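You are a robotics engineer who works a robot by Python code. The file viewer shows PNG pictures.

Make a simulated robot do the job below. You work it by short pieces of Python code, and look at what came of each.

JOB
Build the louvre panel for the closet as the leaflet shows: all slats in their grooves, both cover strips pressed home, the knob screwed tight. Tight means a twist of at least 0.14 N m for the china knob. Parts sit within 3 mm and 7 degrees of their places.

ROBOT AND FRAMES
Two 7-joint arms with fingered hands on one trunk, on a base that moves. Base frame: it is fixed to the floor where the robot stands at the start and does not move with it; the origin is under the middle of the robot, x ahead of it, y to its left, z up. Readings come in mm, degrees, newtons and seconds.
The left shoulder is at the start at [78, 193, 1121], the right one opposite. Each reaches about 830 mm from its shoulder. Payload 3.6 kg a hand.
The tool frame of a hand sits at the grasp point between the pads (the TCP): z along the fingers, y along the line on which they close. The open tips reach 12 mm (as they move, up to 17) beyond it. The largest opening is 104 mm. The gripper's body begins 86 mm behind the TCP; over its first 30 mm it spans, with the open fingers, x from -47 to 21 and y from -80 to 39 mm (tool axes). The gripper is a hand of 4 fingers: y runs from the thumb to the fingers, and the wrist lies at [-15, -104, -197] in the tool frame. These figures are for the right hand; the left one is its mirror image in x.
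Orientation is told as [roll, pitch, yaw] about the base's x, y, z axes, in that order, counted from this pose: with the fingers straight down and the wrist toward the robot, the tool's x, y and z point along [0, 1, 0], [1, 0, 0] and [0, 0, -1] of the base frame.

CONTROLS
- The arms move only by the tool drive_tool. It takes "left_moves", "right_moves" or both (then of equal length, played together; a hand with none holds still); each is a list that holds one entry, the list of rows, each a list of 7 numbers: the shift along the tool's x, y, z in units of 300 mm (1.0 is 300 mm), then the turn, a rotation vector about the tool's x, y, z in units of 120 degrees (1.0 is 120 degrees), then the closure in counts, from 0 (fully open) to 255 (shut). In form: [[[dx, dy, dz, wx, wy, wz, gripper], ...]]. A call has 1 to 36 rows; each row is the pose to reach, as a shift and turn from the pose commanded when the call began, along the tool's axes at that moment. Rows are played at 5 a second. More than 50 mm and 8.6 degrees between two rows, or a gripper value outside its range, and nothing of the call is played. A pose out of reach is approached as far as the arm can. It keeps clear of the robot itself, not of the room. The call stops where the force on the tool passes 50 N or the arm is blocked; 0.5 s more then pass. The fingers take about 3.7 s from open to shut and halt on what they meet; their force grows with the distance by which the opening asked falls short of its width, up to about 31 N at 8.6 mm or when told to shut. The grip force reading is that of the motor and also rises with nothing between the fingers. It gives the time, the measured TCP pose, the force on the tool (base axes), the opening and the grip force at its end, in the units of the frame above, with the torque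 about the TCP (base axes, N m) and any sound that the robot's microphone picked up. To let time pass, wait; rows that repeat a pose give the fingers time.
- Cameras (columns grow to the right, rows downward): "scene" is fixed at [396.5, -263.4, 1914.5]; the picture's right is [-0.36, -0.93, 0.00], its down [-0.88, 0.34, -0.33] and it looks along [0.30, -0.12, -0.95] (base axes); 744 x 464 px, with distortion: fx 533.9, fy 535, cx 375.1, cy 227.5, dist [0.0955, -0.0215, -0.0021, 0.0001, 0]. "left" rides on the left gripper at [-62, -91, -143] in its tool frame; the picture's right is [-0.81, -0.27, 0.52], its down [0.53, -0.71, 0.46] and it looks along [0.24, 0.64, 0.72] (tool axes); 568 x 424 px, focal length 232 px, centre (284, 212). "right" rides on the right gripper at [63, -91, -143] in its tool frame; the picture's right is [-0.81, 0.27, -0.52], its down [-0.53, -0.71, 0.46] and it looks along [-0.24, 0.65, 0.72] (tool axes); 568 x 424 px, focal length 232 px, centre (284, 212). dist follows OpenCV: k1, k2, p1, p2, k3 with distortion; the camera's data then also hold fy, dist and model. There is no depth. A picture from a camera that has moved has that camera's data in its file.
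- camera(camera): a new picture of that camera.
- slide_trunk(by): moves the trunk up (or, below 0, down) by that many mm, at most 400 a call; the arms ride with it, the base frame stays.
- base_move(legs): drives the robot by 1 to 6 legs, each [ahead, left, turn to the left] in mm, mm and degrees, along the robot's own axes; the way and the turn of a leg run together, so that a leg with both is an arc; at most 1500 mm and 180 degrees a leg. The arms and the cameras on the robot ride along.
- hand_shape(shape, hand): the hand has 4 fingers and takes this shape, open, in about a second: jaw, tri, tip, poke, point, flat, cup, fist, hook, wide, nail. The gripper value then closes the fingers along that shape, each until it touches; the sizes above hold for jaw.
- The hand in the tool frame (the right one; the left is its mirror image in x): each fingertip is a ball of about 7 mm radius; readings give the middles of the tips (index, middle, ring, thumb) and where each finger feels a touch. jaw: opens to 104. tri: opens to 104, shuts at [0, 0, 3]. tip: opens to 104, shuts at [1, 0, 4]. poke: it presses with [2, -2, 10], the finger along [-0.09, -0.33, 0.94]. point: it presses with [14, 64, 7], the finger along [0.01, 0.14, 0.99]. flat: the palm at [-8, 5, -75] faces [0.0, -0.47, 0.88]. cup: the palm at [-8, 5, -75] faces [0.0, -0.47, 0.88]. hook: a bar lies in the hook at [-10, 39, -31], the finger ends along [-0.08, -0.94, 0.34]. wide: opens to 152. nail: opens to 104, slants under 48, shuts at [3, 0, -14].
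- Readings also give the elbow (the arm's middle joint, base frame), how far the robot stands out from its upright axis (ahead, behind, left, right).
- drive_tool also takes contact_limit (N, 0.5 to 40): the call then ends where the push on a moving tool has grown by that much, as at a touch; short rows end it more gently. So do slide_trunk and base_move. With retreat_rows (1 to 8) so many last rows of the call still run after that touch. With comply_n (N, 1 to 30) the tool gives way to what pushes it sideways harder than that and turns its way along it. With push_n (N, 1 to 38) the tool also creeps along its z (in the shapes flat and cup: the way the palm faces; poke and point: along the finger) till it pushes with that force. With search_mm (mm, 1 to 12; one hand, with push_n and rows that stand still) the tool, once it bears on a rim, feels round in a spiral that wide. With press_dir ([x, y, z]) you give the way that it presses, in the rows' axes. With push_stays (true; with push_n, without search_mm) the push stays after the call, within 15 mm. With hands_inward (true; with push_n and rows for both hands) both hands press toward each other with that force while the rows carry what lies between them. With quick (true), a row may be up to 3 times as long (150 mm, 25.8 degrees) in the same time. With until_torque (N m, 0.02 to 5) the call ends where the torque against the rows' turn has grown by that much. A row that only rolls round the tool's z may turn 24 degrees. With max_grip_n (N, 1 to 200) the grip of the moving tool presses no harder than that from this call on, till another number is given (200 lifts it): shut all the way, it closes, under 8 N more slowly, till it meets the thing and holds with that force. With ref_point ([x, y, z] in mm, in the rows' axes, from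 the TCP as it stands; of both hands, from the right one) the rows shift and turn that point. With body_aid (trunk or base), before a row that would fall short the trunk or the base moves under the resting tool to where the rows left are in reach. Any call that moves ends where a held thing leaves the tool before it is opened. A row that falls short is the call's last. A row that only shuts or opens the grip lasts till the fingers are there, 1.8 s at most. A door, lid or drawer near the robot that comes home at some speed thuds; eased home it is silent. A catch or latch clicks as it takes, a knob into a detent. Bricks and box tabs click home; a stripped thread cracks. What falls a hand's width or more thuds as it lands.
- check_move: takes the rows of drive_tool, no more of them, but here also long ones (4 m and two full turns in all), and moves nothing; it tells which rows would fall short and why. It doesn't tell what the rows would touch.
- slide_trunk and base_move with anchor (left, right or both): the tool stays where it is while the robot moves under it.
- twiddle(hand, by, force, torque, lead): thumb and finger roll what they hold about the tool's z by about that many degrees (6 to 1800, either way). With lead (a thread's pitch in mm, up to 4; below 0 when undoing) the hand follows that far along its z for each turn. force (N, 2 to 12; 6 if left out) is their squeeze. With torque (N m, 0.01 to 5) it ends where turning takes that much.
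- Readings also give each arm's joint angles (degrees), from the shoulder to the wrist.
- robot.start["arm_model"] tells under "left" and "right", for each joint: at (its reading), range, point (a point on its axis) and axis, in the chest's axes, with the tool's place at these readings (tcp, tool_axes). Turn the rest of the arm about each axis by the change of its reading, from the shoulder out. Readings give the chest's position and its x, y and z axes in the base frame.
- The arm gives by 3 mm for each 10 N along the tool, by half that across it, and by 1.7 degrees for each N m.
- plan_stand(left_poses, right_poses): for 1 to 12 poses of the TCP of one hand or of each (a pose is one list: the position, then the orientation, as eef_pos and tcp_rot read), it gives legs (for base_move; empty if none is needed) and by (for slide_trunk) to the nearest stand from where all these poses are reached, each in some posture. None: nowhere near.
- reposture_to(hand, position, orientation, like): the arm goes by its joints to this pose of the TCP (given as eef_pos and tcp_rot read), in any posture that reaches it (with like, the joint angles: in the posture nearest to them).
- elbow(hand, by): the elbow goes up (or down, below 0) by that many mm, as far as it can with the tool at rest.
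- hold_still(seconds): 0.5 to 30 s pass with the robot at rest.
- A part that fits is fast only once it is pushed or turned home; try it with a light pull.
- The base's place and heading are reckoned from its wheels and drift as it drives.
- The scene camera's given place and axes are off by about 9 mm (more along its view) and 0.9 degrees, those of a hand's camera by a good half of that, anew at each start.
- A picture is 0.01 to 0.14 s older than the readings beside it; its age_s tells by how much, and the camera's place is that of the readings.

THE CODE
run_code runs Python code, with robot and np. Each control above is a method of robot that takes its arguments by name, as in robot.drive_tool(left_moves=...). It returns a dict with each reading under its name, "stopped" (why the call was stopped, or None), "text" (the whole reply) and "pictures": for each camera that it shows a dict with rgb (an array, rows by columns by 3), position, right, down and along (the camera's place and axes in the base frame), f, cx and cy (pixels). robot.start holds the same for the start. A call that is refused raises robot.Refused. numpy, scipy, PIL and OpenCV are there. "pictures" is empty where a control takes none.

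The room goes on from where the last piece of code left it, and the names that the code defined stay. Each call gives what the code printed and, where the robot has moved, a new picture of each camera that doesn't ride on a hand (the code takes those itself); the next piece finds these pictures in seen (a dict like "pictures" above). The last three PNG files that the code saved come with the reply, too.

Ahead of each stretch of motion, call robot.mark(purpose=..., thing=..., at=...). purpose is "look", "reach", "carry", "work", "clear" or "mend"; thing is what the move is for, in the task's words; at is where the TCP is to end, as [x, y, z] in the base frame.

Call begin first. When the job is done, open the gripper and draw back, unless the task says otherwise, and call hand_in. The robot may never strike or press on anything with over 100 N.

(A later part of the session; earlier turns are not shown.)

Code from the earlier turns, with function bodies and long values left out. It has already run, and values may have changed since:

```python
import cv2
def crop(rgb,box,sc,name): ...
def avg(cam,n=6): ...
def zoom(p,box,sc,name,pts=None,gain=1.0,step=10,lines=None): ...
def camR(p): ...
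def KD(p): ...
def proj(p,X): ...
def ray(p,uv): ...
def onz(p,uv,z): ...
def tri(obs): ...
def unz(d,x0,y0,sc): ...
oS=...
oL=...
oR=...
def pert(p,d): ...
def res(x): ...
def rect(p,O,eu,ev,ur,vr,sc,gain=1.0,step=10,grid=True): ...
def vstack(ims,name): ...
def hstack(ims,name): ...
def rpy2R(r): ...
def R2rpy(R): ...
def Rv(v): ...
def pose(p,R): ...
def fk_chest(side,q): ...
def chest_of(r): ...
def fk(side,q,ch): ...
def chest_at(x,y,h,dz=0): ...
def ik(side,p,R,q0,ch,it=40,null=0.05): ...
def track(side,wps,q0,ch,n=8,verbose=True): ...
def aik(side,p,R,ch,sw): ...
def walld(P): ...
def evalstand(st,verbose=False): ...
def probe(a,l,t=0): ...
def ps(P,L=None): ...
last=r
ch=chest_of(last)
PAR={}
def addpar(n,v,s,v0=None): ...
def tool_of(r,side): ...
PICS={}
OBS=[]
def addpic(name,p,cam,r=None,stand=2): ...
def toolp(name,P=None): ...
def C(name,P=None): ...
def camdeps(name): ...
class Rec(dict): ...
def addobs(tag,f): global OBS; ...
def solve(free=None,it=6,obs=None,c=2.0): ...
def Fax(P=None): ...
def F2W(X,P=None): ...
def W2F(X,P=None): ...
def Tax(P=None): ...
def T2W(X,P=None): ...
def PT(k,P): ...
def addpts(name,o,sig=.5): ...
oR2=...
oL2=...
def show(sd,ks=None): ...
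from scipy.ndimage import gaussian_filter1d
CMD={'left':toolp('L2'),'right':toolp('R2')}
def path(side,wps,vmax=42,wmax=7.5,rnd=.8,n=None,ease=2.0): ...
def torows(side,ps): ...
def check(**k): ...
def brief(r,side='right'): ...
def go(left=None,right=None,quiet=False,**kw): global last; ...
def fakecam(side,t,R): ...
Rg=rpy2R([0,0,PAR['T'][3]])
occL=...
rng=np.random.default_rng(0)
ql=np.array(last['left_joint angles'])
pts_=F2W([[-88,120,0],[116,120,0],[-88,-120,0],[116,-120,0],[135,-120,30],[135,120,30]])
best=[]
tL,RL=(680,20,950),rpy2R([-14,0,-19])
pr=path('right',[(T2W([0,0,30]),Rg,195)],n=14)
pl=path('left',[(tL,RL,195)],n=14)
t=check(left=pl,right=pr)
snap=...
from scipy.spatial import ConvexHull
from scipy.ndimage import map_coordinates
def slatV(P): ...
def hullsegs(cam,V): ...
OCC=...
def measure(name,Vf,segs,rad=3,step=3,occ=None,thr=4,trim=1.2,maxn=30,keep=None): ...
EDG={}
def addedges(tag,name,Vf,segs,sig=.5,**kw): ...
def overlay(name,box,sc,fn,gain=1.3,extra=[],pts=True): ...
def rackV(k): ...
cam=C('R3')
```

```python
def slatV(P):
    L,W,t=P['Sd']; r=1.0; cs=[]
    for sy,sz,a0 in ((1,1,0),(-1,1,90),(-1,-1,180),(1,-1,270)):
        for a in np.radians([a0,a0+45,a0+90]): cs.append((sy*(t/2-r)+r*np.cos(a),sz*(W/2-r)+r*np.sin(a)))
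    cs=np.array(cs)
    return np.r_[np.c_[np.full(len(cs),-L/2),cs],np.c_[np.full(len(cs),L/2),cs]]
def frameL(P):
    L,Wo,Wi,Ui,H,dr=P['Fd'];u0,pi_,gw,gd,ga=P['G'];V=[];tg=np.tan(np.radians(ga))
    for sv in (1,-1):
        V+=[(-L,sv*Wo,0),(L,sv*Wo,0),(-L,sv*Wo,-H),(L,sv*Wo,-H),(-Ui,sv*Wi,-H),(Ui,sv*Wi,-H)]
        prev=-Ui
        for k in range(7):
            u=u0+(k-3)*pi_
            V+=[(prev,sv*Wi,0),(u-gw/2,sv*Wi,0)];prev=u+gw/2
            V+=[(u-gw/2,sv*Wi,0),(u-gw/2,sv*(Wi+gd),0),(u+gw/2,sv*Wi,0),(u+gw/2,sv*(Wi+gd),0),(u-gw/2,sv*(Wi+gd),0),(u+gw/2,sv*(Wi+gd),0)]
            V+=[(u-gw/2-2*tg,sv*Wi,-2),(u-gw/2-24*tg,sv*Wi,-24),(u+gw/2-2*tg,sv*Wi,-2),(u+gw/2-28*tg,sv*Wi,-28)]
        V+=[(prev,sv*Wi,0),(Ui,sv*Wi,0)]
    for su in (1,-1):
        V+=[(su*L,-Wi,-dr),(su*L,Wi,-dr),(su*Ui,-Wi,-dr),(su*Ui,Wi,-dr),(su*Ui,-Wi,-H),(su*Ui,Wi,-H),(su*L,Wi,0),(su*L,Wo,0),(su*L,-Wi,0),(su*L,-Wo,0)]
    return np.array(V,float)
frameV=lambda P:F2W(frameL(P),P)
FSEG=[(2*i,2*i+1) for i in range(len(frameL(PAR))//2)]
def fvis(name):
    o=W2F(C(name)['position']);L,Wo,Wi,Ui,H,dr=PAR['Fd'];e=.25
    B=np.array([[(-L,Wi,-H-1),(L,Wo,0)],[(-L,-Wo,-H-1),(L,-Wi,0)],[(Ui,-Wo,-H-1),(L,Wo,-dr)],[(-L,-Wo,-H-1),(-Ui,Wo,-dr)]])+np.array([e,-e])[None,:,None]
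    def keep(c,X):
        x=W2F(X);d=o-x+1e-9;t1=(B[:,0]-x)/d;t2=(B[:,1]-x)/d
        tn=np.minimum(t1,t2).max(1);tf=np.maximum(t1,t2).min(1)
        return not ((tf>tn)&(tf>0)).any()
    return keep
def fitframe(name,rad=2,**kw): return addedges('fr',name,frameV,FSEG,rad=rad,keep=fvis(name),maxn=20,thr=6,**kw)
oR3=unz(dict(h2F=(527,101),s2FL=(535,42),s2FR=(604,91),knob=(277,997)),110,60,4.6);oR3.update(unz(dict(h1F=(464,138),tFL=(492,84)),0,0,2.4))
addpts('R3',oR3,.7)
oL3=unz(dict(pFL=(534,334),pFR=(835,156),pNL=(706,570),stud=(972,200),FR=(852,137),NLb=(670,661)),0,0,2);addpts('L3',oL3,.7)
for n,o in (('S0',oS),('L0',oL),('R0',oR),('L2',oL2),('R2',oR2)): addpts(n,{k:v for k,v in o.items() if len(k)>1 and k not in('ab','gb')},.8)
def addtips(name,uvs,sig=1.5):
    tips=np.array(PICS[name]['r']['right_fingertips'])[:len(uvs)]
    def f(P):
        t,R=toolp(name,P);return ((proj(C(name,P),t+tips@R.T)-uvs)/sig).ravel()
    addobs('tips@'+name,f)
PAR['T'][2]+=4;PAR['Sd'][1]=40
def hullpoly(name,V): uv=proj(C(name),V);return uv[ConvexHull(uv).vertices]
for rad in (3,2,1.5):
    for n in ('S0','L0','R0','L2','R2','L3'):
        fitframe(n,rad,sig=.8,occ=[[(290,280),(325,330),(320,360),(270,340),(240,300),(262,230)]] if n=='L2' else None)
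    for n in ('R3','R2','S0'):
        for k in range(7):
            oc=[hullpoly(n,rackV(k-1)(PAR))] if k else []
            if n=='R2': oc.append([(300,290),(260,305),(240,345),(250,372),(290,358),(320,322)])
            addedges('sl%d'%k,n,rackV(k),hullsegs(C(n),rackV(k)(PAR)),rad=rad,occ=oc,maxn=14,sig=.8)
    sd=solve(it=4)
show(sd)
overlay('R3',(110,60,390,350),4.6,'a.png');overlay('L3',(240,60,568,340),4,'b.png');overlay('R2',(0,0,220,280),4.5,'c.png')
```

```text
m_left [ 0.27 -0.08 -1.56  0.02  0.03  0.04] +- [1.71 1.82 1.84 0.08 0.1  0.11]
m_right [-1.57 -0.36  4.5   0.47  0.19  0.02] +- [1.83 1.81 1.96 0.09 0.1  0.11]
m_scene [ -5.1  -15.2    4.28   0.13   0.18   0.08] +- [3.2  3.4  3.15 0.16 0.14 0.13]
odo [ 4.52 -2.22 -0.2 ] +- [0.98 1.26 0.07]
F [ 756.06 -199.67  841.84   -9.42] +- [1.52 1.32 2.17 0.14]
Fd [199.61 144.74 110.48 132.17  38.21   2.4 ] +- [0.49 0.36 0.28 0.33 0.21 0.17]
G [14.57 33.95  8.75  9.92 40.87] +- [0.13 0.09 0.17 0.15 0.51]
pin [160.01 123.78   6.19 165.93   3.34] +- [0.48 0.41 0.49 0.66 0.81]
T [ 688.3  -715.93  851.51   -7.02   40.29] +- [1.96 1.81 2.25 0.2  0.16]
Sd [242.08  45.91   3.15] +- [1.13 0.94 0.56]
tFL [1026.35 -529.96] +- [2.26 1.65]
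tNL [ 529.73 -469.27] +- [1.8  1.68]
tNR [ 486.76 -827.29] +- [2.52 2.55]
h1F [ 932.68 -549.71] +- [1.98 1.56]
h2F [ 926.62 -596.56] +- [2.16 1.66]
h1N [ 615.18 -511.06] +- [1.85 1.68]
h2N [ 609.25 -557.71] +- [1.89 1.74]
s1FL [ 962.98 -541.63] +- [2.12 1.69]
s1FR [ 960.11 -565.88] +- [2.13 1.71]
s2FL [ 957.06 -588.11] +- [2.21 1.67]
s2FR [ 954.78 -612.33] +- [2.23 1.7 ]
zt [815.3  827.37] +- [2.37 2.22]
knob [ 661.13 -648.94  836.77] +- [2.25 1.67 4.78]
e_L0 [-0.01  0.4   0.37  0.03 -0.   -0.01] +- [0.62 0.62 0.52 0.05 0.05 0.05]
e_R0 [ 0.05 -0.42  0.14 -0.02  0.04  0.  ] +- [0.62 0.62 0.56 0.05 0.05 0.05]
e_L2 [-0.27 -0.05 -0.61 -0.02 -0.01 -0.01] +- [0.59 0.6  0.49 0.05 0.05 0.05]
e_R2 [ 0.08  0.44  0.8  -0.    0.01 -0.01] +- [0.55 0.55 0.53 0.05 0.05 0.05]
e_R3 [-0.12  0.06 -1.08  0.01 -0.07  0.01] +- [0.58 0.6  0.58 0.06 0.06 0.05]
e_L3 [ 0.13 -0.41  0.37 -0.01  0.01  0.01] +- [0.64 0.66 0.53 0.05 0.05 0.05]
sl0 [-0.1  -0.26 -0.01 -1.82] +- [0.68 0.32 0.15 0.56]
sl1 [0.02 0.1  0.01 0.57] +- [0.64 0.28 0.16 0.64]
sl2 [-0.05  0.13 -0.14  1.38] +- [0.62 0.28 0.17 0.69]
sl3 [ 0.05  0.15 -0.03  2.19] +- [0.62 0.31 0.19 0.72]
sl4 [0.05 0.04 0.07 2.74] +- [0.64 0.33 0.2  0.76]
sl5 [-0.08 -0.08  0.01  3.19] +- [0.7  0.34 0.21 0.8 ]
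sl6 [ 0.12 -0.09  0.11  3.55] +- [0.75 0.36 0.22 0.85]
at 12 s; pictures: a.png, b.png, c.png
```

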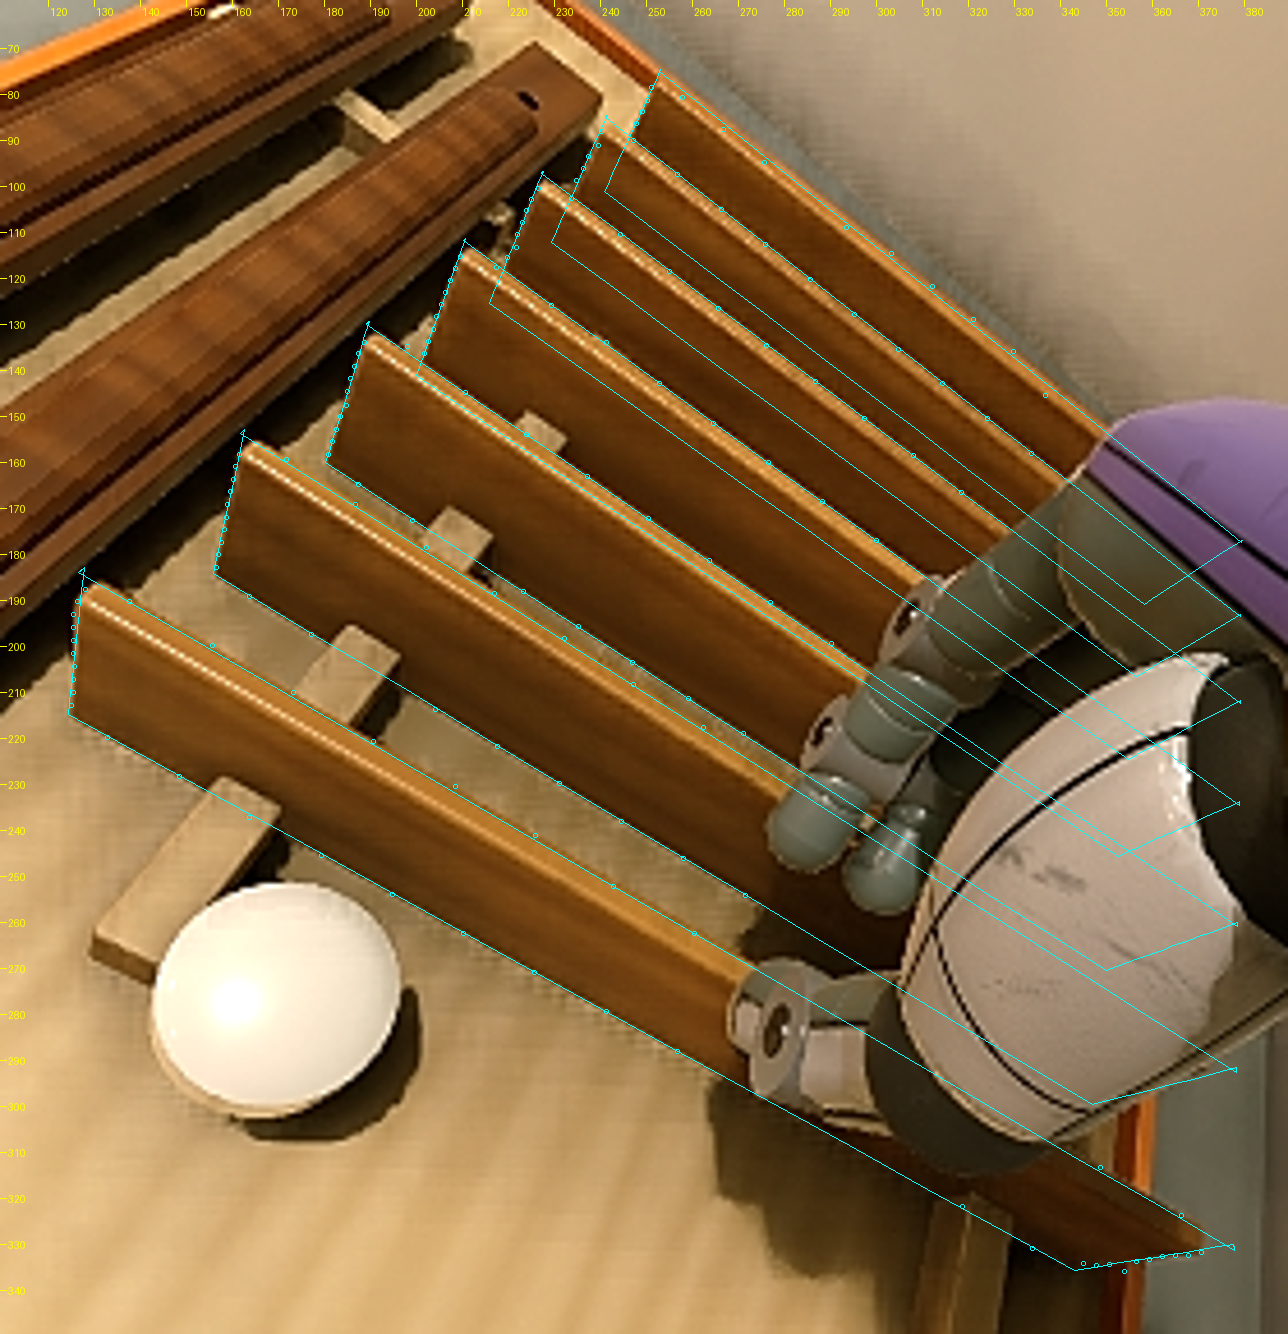

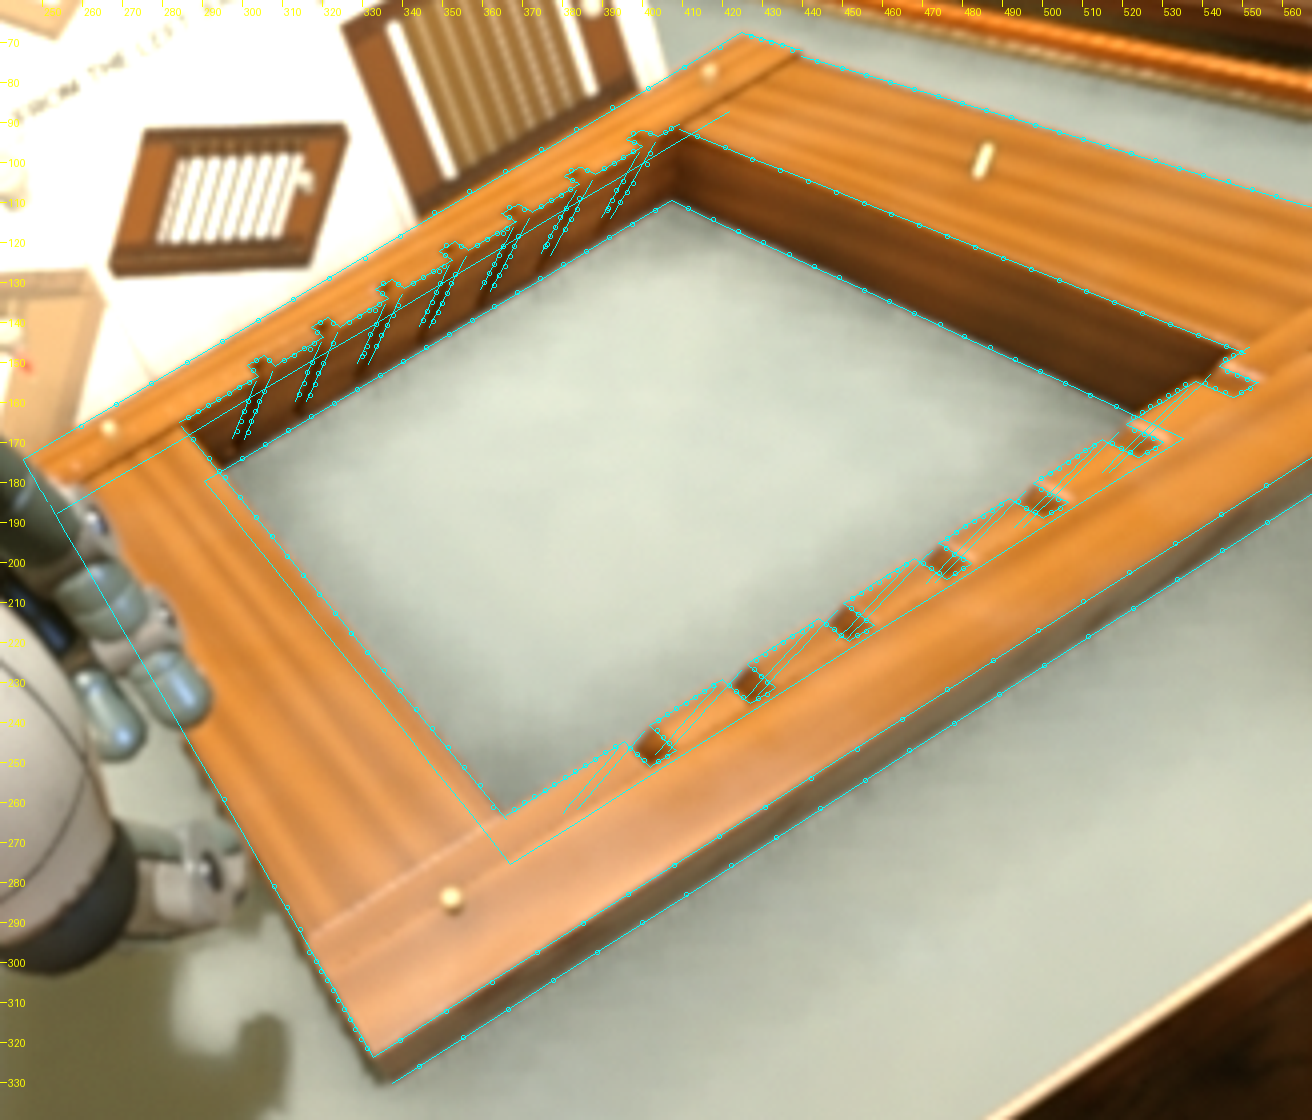

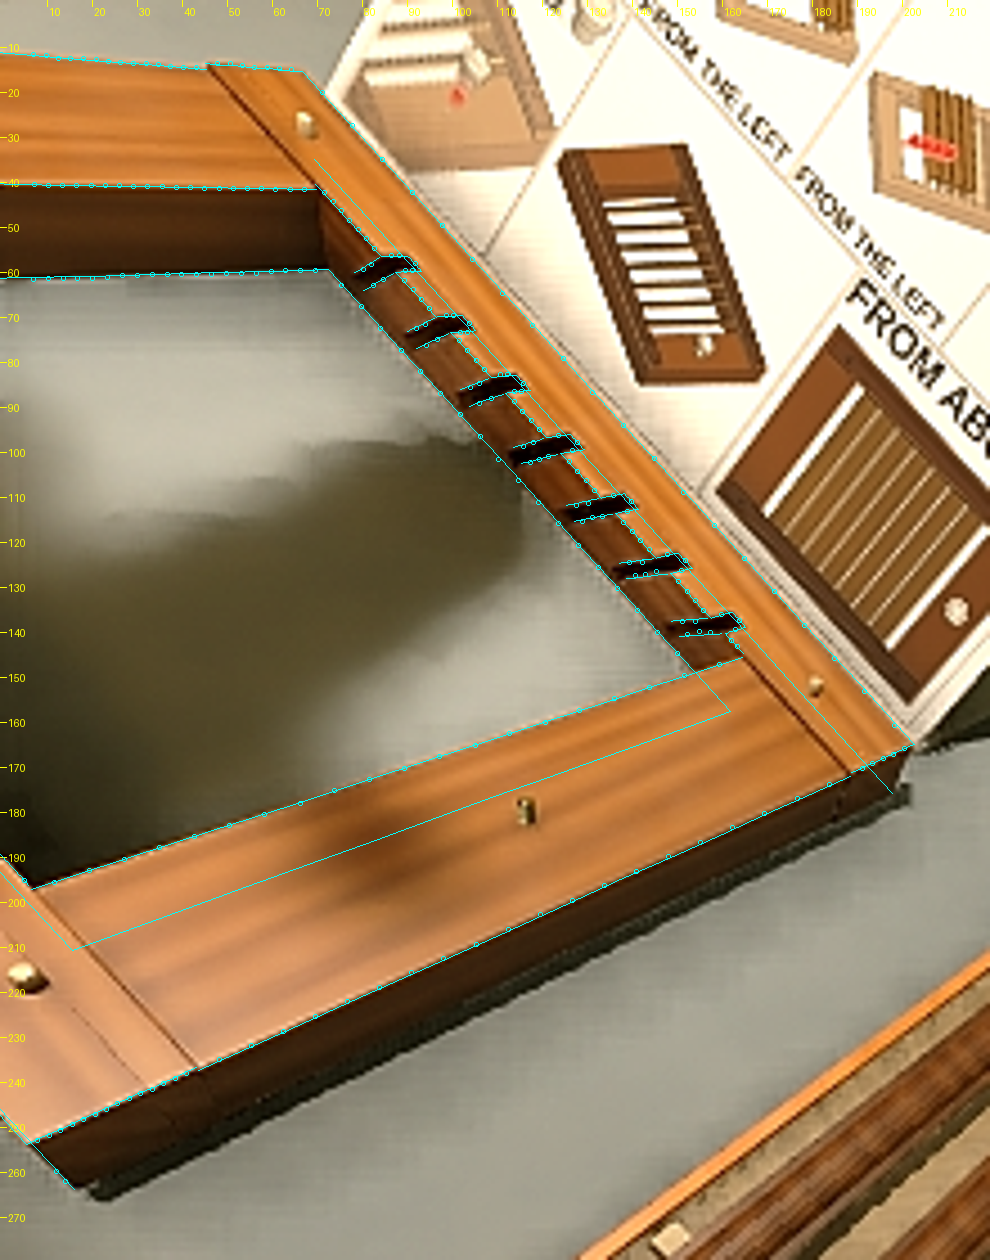

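```python
addpar('Sd',[239,39,6],[3,3,.5]);PAR['T'][:3]=[689,-716,847]
for k in range(7): addpar('sl%d'%k,np.zeros(4),[1.0,.3,.2,.5])
OBS[:]=[o for o in OBS if not o['tag'].startswith('sl')]
oR3.update(unz(dict(g=(170,515),f=(585,143)),115,145,12));oR3.update(unz(dict(G=(1203,1237),gb=(68,712)),110,60,4.6));addpts('R3',oR3,.5)
addtips('R3',np.array(list(unz(dict(a=(806,829),b=(884,874)),110,60,4.6).values())))
sd=solve(it=5);show(sd,['T','Sd','m_right'])
for rad in (2,1.5):
    for n in ('R3','R2','S0'):
        for k in range(7):
            oc=[hullpoly(n,rackV(k-1)(PAR))] if k else []
            if n=='R2': oc.append([(300,290),(260,305),(240,345),(250,372),(290,358),(320,322)])
            addedges('sl%d'%k,n,rackV(k),hullsegs(C(n),rackV(k)(PAR)),rad=rad,occ=oc,maxn=8,sig=.8 if n=='R3' else 1.3,trim=.6,step=1.5)
    sd=solve(it=4)
show(sd,['T','Sd','m_right','m_left','m_scene','F','Fd','G','sl0','sl1','sl6','e_R3','knob'])
overlay('R3',(110,110,390,350),4.8,'a.png')
```

```text
T [ 691.11 -715.81  846.6    -6.9    39.88] +- [1.69 1.41 2.54 0.22 0.63]
Sd [239.37  37.59   5.97] +- [2.71 1.22 0.47]
m_right [-0.78 -1.09  4.36  0.31  0.09 -0.04] +- [0.86 0.89 1.92 0.1  0.1  0.12]
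T [ 690.66 -715.43  847.15   -6.99   39.87] +- [1.39 1.13 1.75 0.17 0.15]
Sd [238.09  39.17   5.59] +- [0.86 0.56 0.28]
m_right [-0.69 -0.92  4.57  0.34  0.07 -0.04] +- [0.84 0.87 1.86 0.09 0.1  0.11]
m_left [ 0.25  0.84 -1.09  0.03  0.03  0.03] +- [1.52 1.2  1.58 0.08 0.1  0.11]
m_scene [ -1.87 -10.24   5.55   0.33  -0.     0.13] +- [3.02 3.31 2.67 0.16 0.14 0.13]
F [ 755.85 -199.16  840.78   -9.42] +- [1.14 1.09 1.65 0.13]
Fd [199.76 144.85 110.57 132.26  38.23   2.38] +- [0.44 0.33 0.25 0.3  0.21 0.17]
G [14.59 33.98  8.76  9.93 40.79] +- [0.13 0.08 0.17 0.15 0.51]
sl0 [ 0.26 -0.09 -0.01  0.13] +- [0.26 0.21 0.11 0.37]
sl1 [ 0.18 -0.08  0.03  0.07] +- [0.28 0.23 0.15 0.42]
sl6 [ 0.24 -0.27  0.04  0.64] +- [0.53 0.28 0.19 0.48]
e_R3 [-0.15 -0.29 -0.62 -0.    0.02 -0.01] +- [0.57 0.57 0.57 0.06 0.05 0.05]
knob [ 662.24 -649.79  833.34] +- [1.76 1.12 4.47]
at 12 s; pictures: a.png
```

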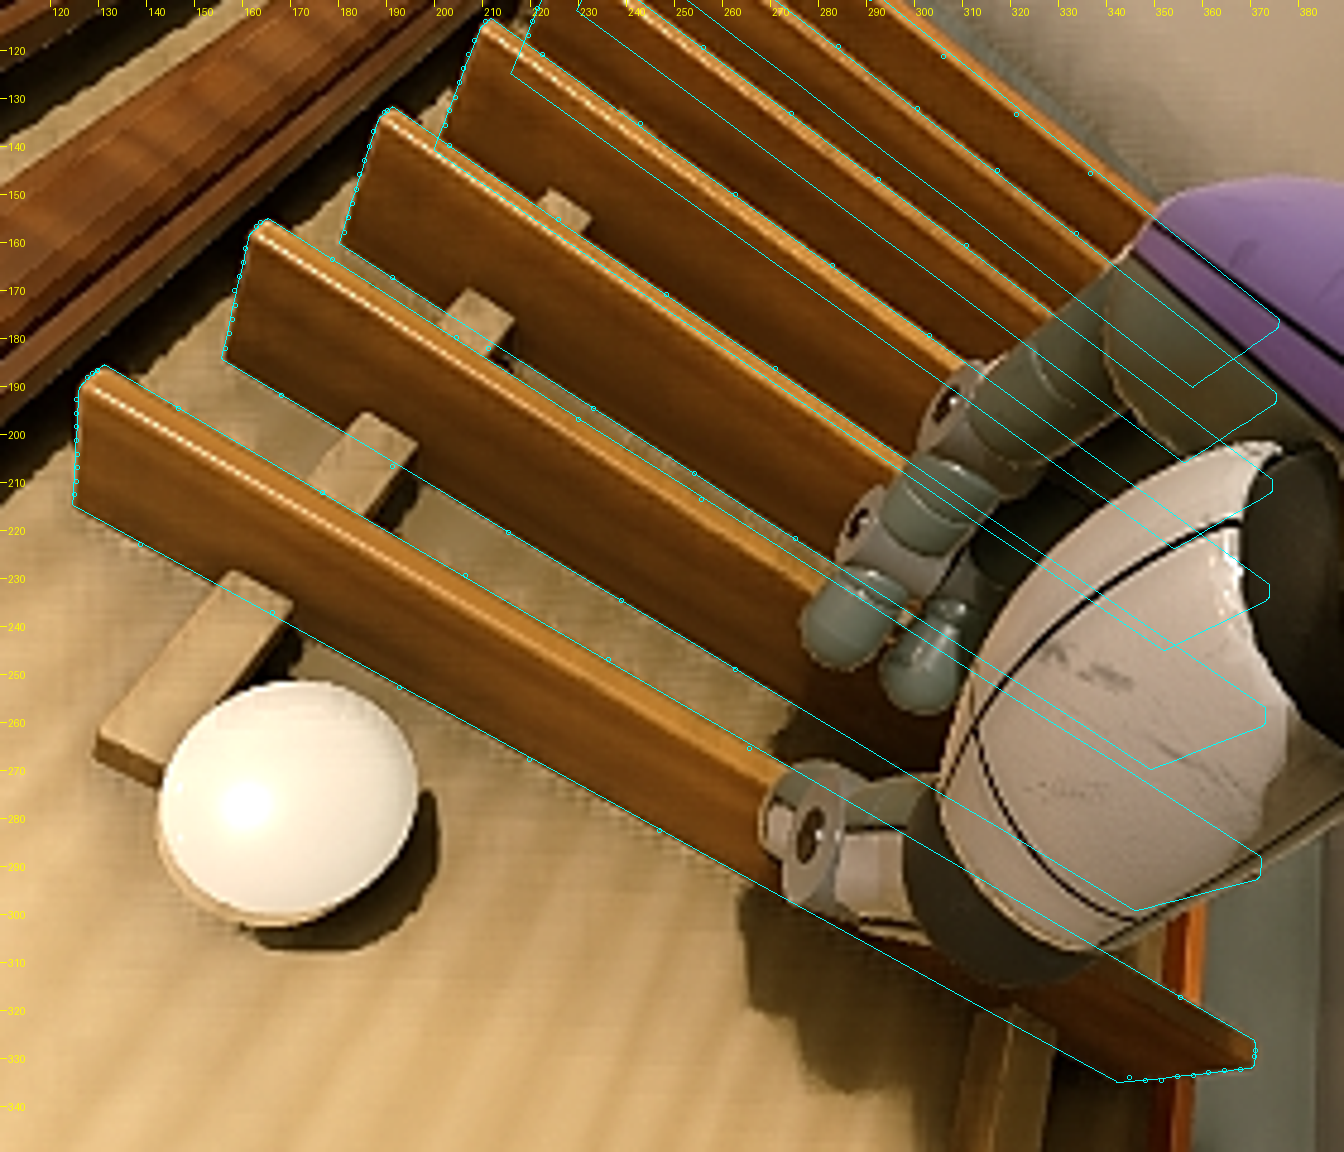

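```python
def corr(name,side='right'):
    """maps a wanted true pose to the pose to command, using the offset seen at picture `name`"""
    t,R=toolp(name);c,Rc_=PICS[name].setdefault('cmd',(CMD[side][0].copy(),CMD[side][1].copy()))
    return lambda p,Rw:(np.array(p)+c-t,Rc_@R.T@Rw)
cf=corr('R3');Rg=rpy2R([0,0,PAR['T'][3]])
p,R=cf(T2W([0,0,-7]),Rg);print(p,R2rpy(R))
robot.mark(purpose='reach',thing='slat',at=p.tolist())
r=go(right=path('right',[(p,R,203)],vmax=16))
if not r['stopped']:
    r=go(right=[(p,R,255)]*2)
zoom(snap('R4'),(110,110,400,380),4.6,'a.png',gain=1.3,lines=[proj(C('R4'),rackV(k)(PAR)[list(s_)]) for k in range(2) for s_ in hullsegs(C('R4'),rackV(k)(PAR))])
```

```text
[ 689.79 -715.39  839.62] [ 0.01  0.09 -7.33]
right t 13.7 pos [690.3, -715.0, 840.3] cmd [ 689.79 -715.39  839.62] fk [ 688.64 -716.32  837.64] rot [0.0, 0.0, -7.2] cmd [ 0.01  0.09 -7.33]
  F [0.4, 0.5, -0.1] M [-0.04, 0.02, -0.02] w 23.1 gf 0.0 tips [[6.0, 17.9, 3.4], [-11.7, 17.1, 3.7], [-26.9, 19.7, 0.4], [-0.1, -18.7, 2.6]] q [65.9, 114.9, -72.0, 113.3, 64.0, -18.1, 46.1] elbow [353.7, -724.0, 1216.1]
  > right joints allow a turn about the tool's z of: [150.0, 0.0]
right t 15.6 pos [692.2, -715.4, 838.8] cmd [ 689.79 -715.39  839.62] fk [ 690.18 -715.77  838.15] rot [0.0, -0.2, -7.0] cmd [ 0.01  0.09 -7.33]
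  F [1.5, -0.5, 0.3] M [-0.02, -0.03, 0.21] w 0.2 gf 31.6 tips [[6.0, 6.3, 4.0], [-10.7, 6.7, 3.9], [-28.4, 7.2, 0.6], [0.6, -8.1, 1.8]] q [65.8, 114.8, -71.8, 113.2, 64.1, -17.9, 45.7] elbow [355.7, -726.0, 1215.0]
  > left_mean force: [-0.28, 0.19, -0.03]
  > right_mean force: [1.03, -0.32, 0.4]
  > right_touch: [[5.6, 2.7, 3.9], [-10.2, 2.2, 4.1], [-28.2, 2.0, 1.1], [-0.4, -4.0, 2.3]]
  > right joints allow a turn about the tool's z of: [150.0, 0.0]
at 16 s; pictures: scene, a.png
```

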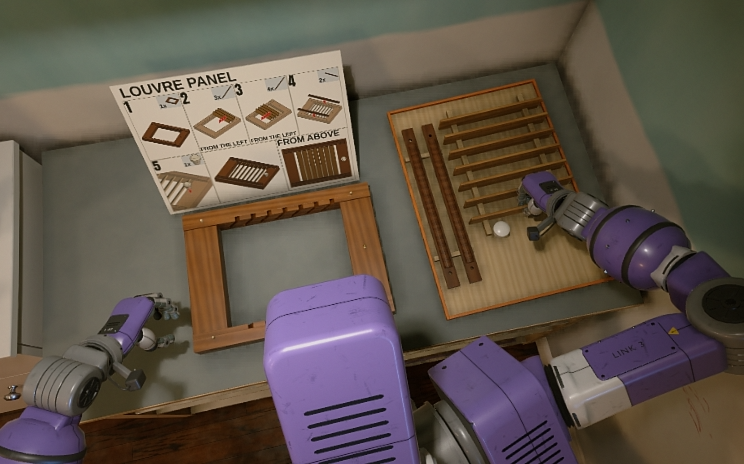

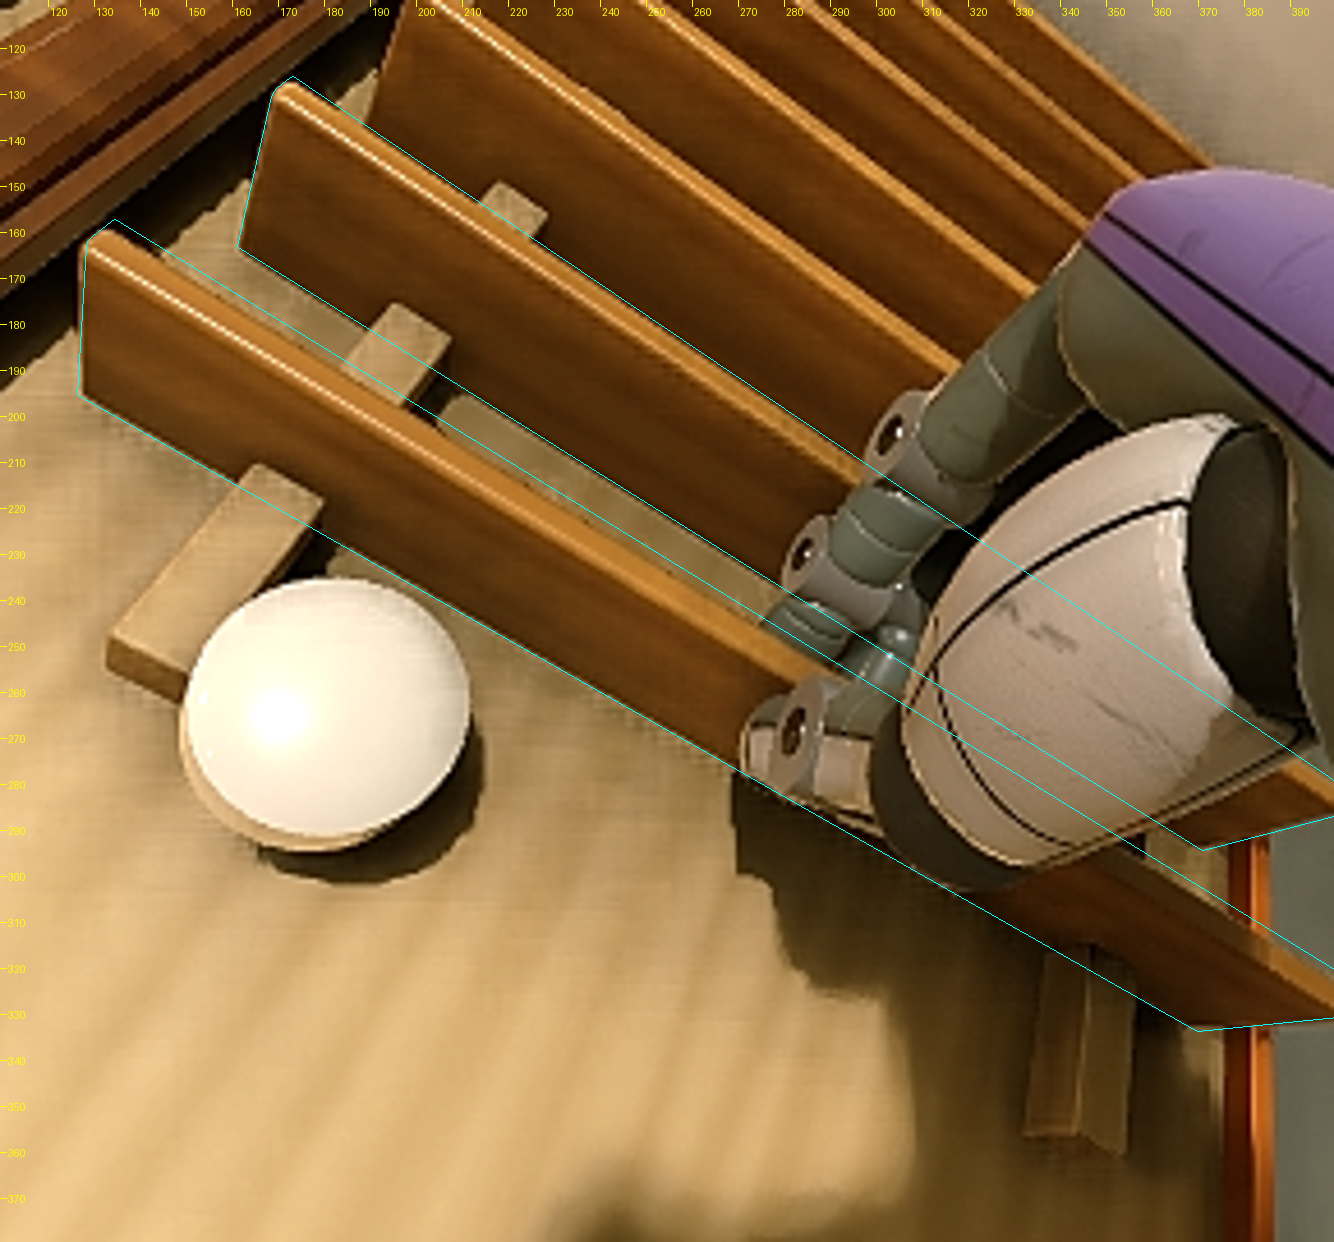

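```python
GA=40.0
def slat_target(k,s,up=0,du=0,ga=None):
    """k: 0 = groove at the knob end. Pose of slat centre, lower edge s mm into the groove"""
    a=np.radians(GA);zf=np.array([-np.sin(a),0,-np.cos(a)])
    b=np.radians(ga or GA);Rf=np.array([[0,-1,0],[-np.cos(b),0,np.sin(b)],[-np.sin(b),0,-np.cos(b)]]).T
    m=np.array([PAR['G'][0]+(3-k)*PAR['G'][1]+du,0,up])
    return F2W(m+s*zf-PAR['Sd'][1]/2*Rf[:,2]),Fax()[1]@Rf
def tool_for(ps,h):
    R=ps[1]@Rv(h[3:]).T;return ps[0]-R@h[:3],R
h0=np.array([0,-.8,12.5,0,0,0.])
def Ryt(yaw,tilt): return rpy2R([0,-tilt,yaw])
def carry_wps(ph,Rh):
    p0,R0_=CMD['right'];y0=R2rpy(R0_)[2];e=R2rpy(Rh)
    w=[(p0+[0,0,18],R0_,255,.35),(p0+[0,0,62],R0_,255,.7)]
    for f in (.25,.5,.75):
        p=p0+(ph-p0)*f;p[2]=925;w.append((p,Ryt(y0+(e[2]-y0)*f,-e[1]*f)))
    return w+[(ph+[0,0,18],Rh),(ph,Rh,255,.5)]
ph,Rh=tool_for(slat_target(0,-8,up=12),h0);print(ph,R2rpy(Rh))
pr=path('right',carry_wps(ph,Rh));print(len(pr));print(check(right=pr))
for i in (0,5,8,11,14,17,len(pr)-1):
    Q,M,El,d=aik('right',pr[i][0],pr[i][1],ch,[50,70,90,110]);print(i,pr[i][0].round(),np.round(Q[0]).astype(int).tolist(),El[:,2].round())
```

```text
[ 732.66 -338.93  884.  ] [ -0.   -40.    80.58]
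19
every row is in reach
right fingertips at the last pose, as now bent (base frame): [[728.0, -330.0, 885.0], [744.0, -332.0, 885.0], [762.0, -337.0, 888.0], [732.0, -343.0, 877.0]]
0 [ 690. -715.  844.] [[4, 45, 51, 114, 54, -79, 3], [-16, 55, 54, 114, 62, -64, 13], [-43, 63, 66, 114, 67, -49, 21], [-80, 67, 88, 114, 69, -33, 31]] [ 929.  998. 1077. 1155.]
5 [ 697. -654.  917.] [[3, 49, 56, 123, 68, -80, 0], [-22, 58, 66, 123, 74, -63, 6], [-55, 62, 84, 123, 80, -46, 11], [-91, 61, 105, 123, 85, -28, 16]] [ 950. 1024. 1109. 1194.]
8 [ 707. -568.  925.] [[5, 48, 50, 128, 78, -72, -12], [-18, 58, 59, 128, 84, -54, -9], [-52, 64, 78, 128, 91, -35, -8], [-92, 64, 105, 128, 104, -17, -14]] [ 938. 1014. 1101. 1188.]
11 [ 716. -483.  925.] [[12, 48, 38, 126, 90, -66, -28], [-7, 61, 43, 126, 99, -47, -30], [-41, 71, 65, 126, 114, -30, -38], [-99, 72, 109, 126, 152, -16, -71]] [ 926. 1001. 1086. 1172.]
14 [ 726. -398.  916.] [[26, 48, 17, 118, 104, -63, -46], [18, 64, 12, 118, 118, -46, -54], [7, 80, 11, 118, 141, -32, -72], [-160, 83, 167, 118, -179, -26, -106]] [ 917.  986. 1066. 1145.]
17 [ 732. -341.  888.] [[37, 46, -1, 107, 114, -64, -63], [41, 61, -16, 107, 131, -50, -74], [63, 74, -50, 107, 155, -40, -92], [125, 75, -122, 107, -172, -37, -119]] [ 906.  969. 1040. 1111.]
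18 [ 733. -339.  884.] [[38, 45, -1, 106, 114, -64, -64], [42, 61, -18, 106, 131, -50, -75], [64, 74, -51, 106, 156, -40, -93], [123, 75, -121, 106, -172, -38, -120]] [ 905.  967. 1038. 1108.]
at 16 s; pictures: scene
```

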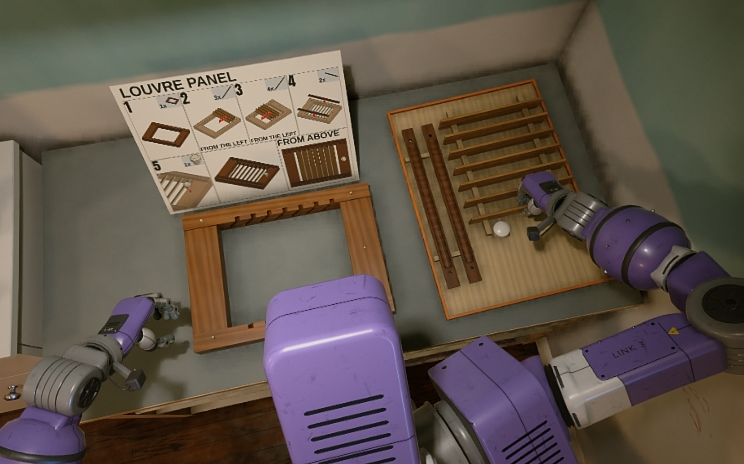

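```python
robot.mark(purpose='carry',thing='slat',at=ph.tolist())
r=go(right=path('right',carry_wps(ph,Rh),wmax=6.8))
zoom(snap('R5'),(0,0,568,424),2.4,'a.png',gain=1.3,step=50);zoom(snap('L5','left'),(300,0,568,260),4,'b.png',step=20);corr('R5')
```

```text
right t 21.2 pos [732.6, -337.9, 884.1] cmd [ 732.66 -338.93  884.  ] fk [ 731.43 -339.36  883.03] rot [0.0, -40.0, 80.3] cmd [ -0.   -40.    80.58]
  F [-0.6, 0.3, 0.6] M [-0.03, 0.01, 0.0] w 0.1 gf 31.1 tips [[5.9, 7.2, 3.5], [-9.5, 5.1, 3.1], [-26.7, 2.1, -0.5], [1.7, -8.3, 2.9]] q [47.6, 67.3, -29.0, 106.5, -38.4, 44.4, 97.5] elbow [467.7, -693.6, 1002.8]
  > right_touch: [[7.0, 4.1, 4.4], [-9.4, 1.3, 2.4], [-26.2, -3.3, -0.3], [0.6, -3.7, 2.3]]
  > right joints allow a turn about the tool's z of: [40.0, -360.0]
at 21 s; pictures: scene, a.png, b.png
```

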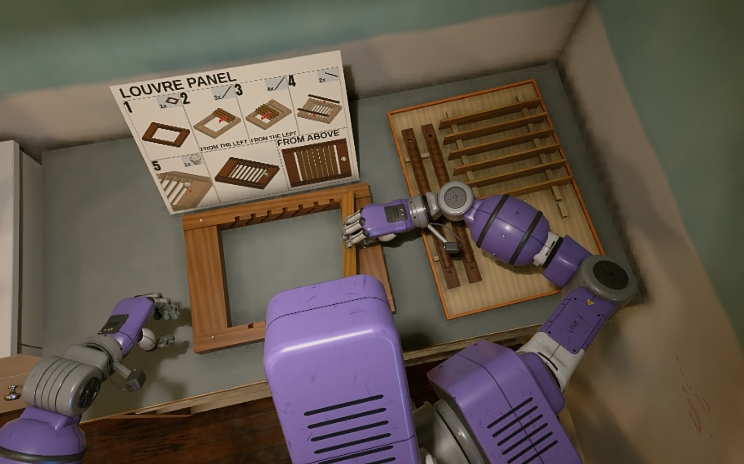

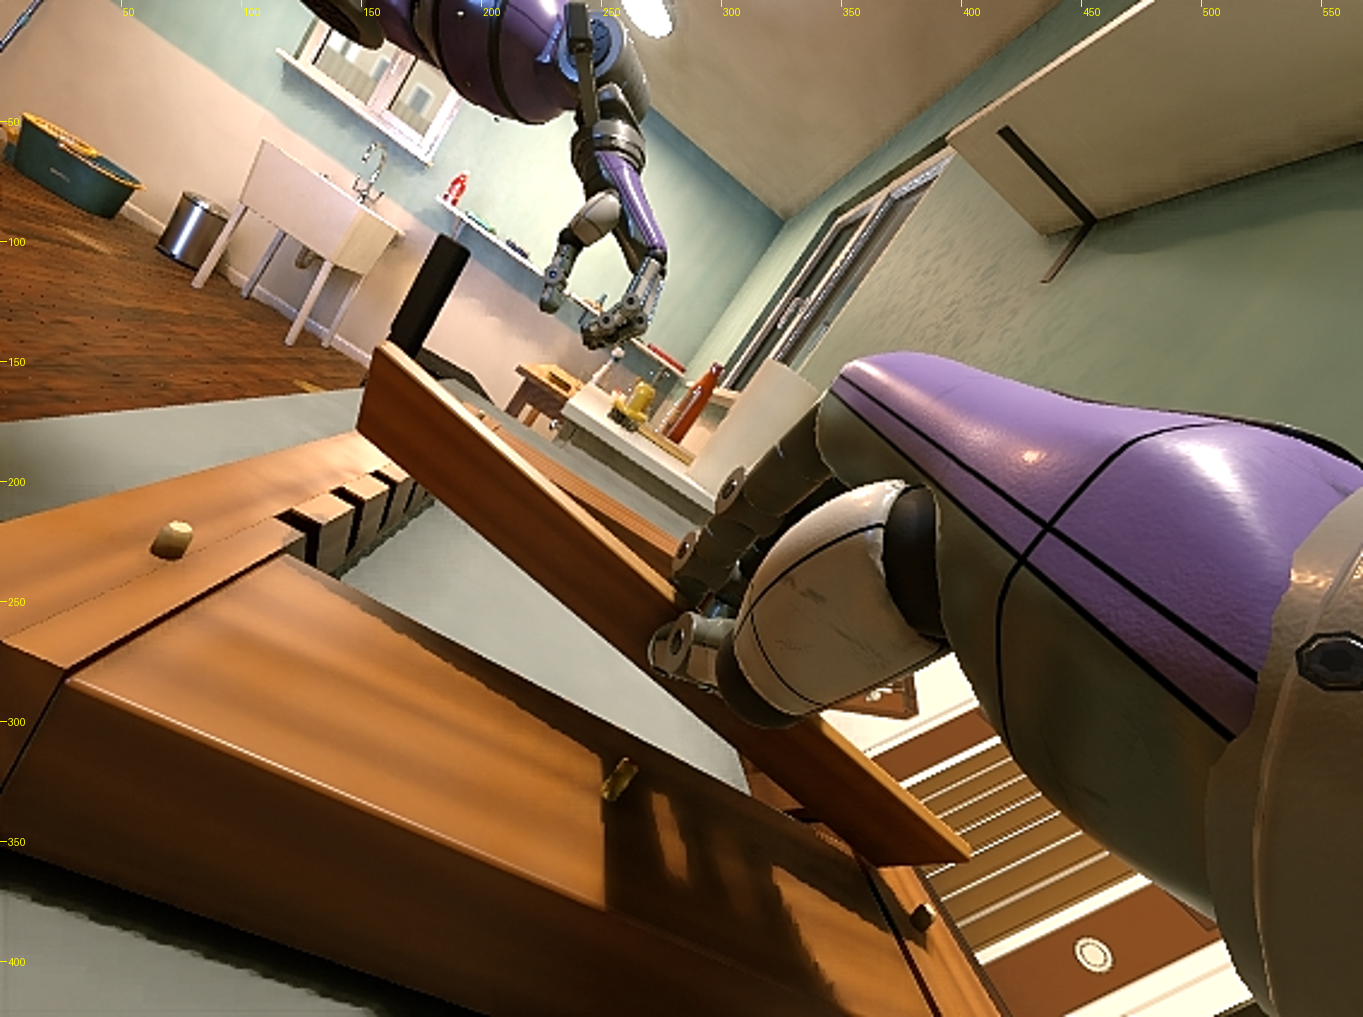

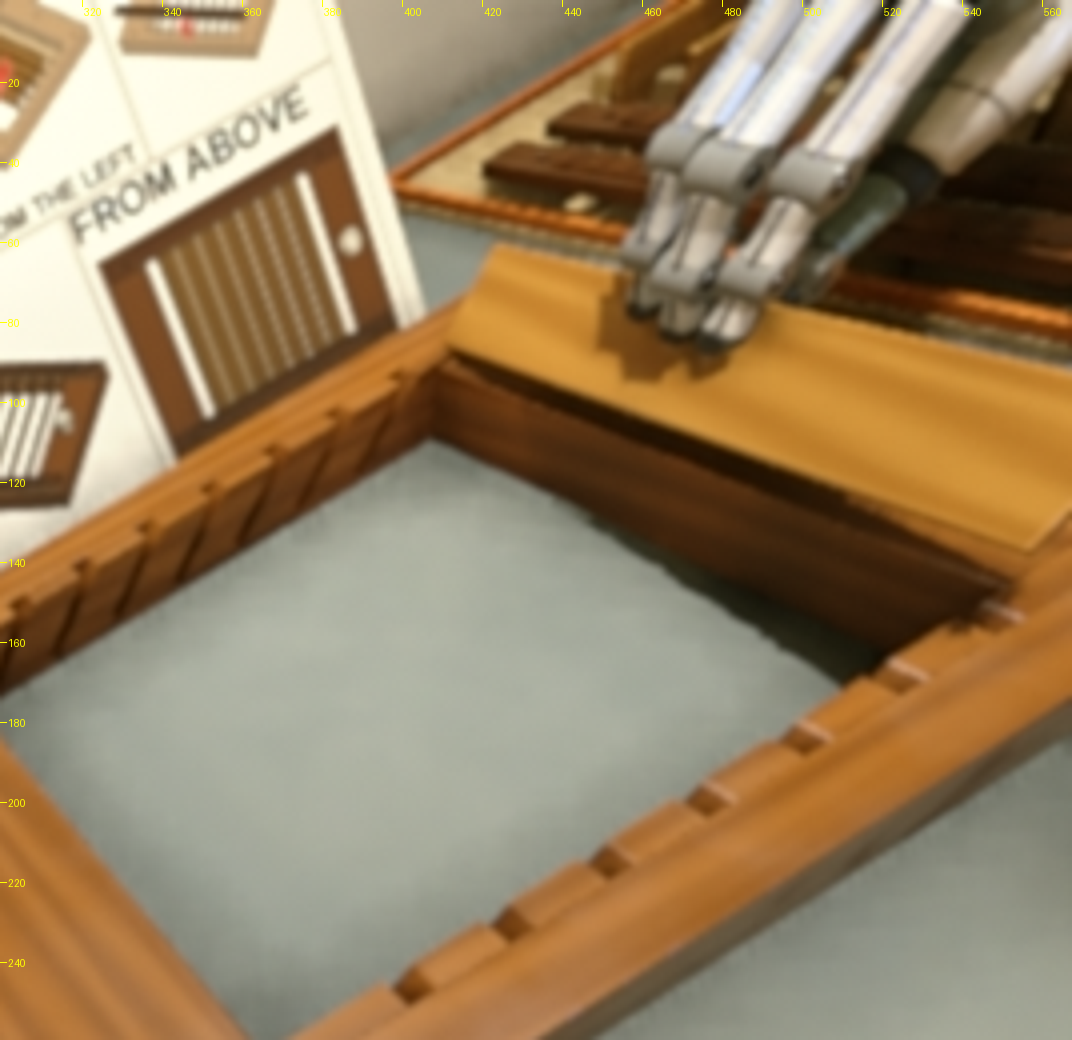

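```python
OCC['right']=np.array([(568,185),(480,160),(375,142),(345,152),(300,188),(283,215),(275,240),(282,256),(270,262),(266,276),(276,290),(297,298),(320,307),(345,301),(392,275),(420,330),(500,395),(505,424),(568,424)],np.float32)
def heldV(name,Vf=None):
    def f(P):
        t,R=toolp(name,P);h=P['h_'+name];return t+((Vf or slatV)(P)@Rv(h[3:]).T+h[:3])@R.T
    return f
def heldpose(name):
    t,R=toolp(name);h=PAR['h_'+name];return t+R@h[:3],R@Rv(h[3:])
addpar('h_R5',[0,-.5,12.5,0,0,9],[5,3,5,10,10,10])
def cornV(P):
    L,W,t=P['Sd'];return np.array([[L/2,-t/2,W/2],[L/2,0,-W/2],[-L/2,-t/2,W/2],[-L/2,0,-W/2],[L/2,t/2,W/2],[-L/2,t/2,-W/2]])
uvR=np.array(list(unz(dict(a=(357,428),b=(381,343),c=(872,866),d=(969,855)),0,0,2.4).values()));uvL=np.array(list(unz(dict(a=(1030,549),b=(496,243)),300,0,4).values()))
addobs('tmp',lambda P:np.r_[(proj(C('R5',P),heldV('R5',cornV)(P)[:4])-uvR).ravel(),(proj(C('L5',P),heldV('R5',cornV)(P)[4:])-uvL).ravel()/2])
solve(['h_R5'],it=10);print(PAR['h_R5'],OBS[-1]['f'](PAR));OBS.pop()
def hl(name,V): return [proj(C(name),V[list(s_)]) for s_ in hullsegs(C(name),V)]
def frl(name):
    V=frameV(PAR);kp=fvis(name);cam=C(name);out=[]
    for i,j in FSEG:
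        X=np.linspace(V[i],V[j],14);X=np.array([x for x in X if kp(None,x) and (x-cam['position'])@cam['along']>20])
        if len(X)>1: out.append(proj(cam,X))
    return out
zoom(PICS['R5']['p'],(0,130,430,424),3.2,'a.png',gain=1.4,lines=hl('R5',heldV('R5')(PAR))+frl('R5'),step=20)
print(W2F(heldV('R5',cornV)(PAR)))
```

```text
[ 0.35 -1.7  12.75  0.79  0.55 11.08] [-0.28  0.06  0.1  -0.3   0.59 -0.22 -0.31  0.19 -0.48 -0.05 -0.12  0.46]
[[ 107.13 -118.06   31.7 ]
 [ 129.8  -117.15   63.76]
 [ 141.93  115.4     0.49]
 [ 164.59  116.31   32.56]
 [ 102.88 -116.96   35.16]
 [ 162.47  116.85   34.29]]
at 21 s; pictures: a.png
```

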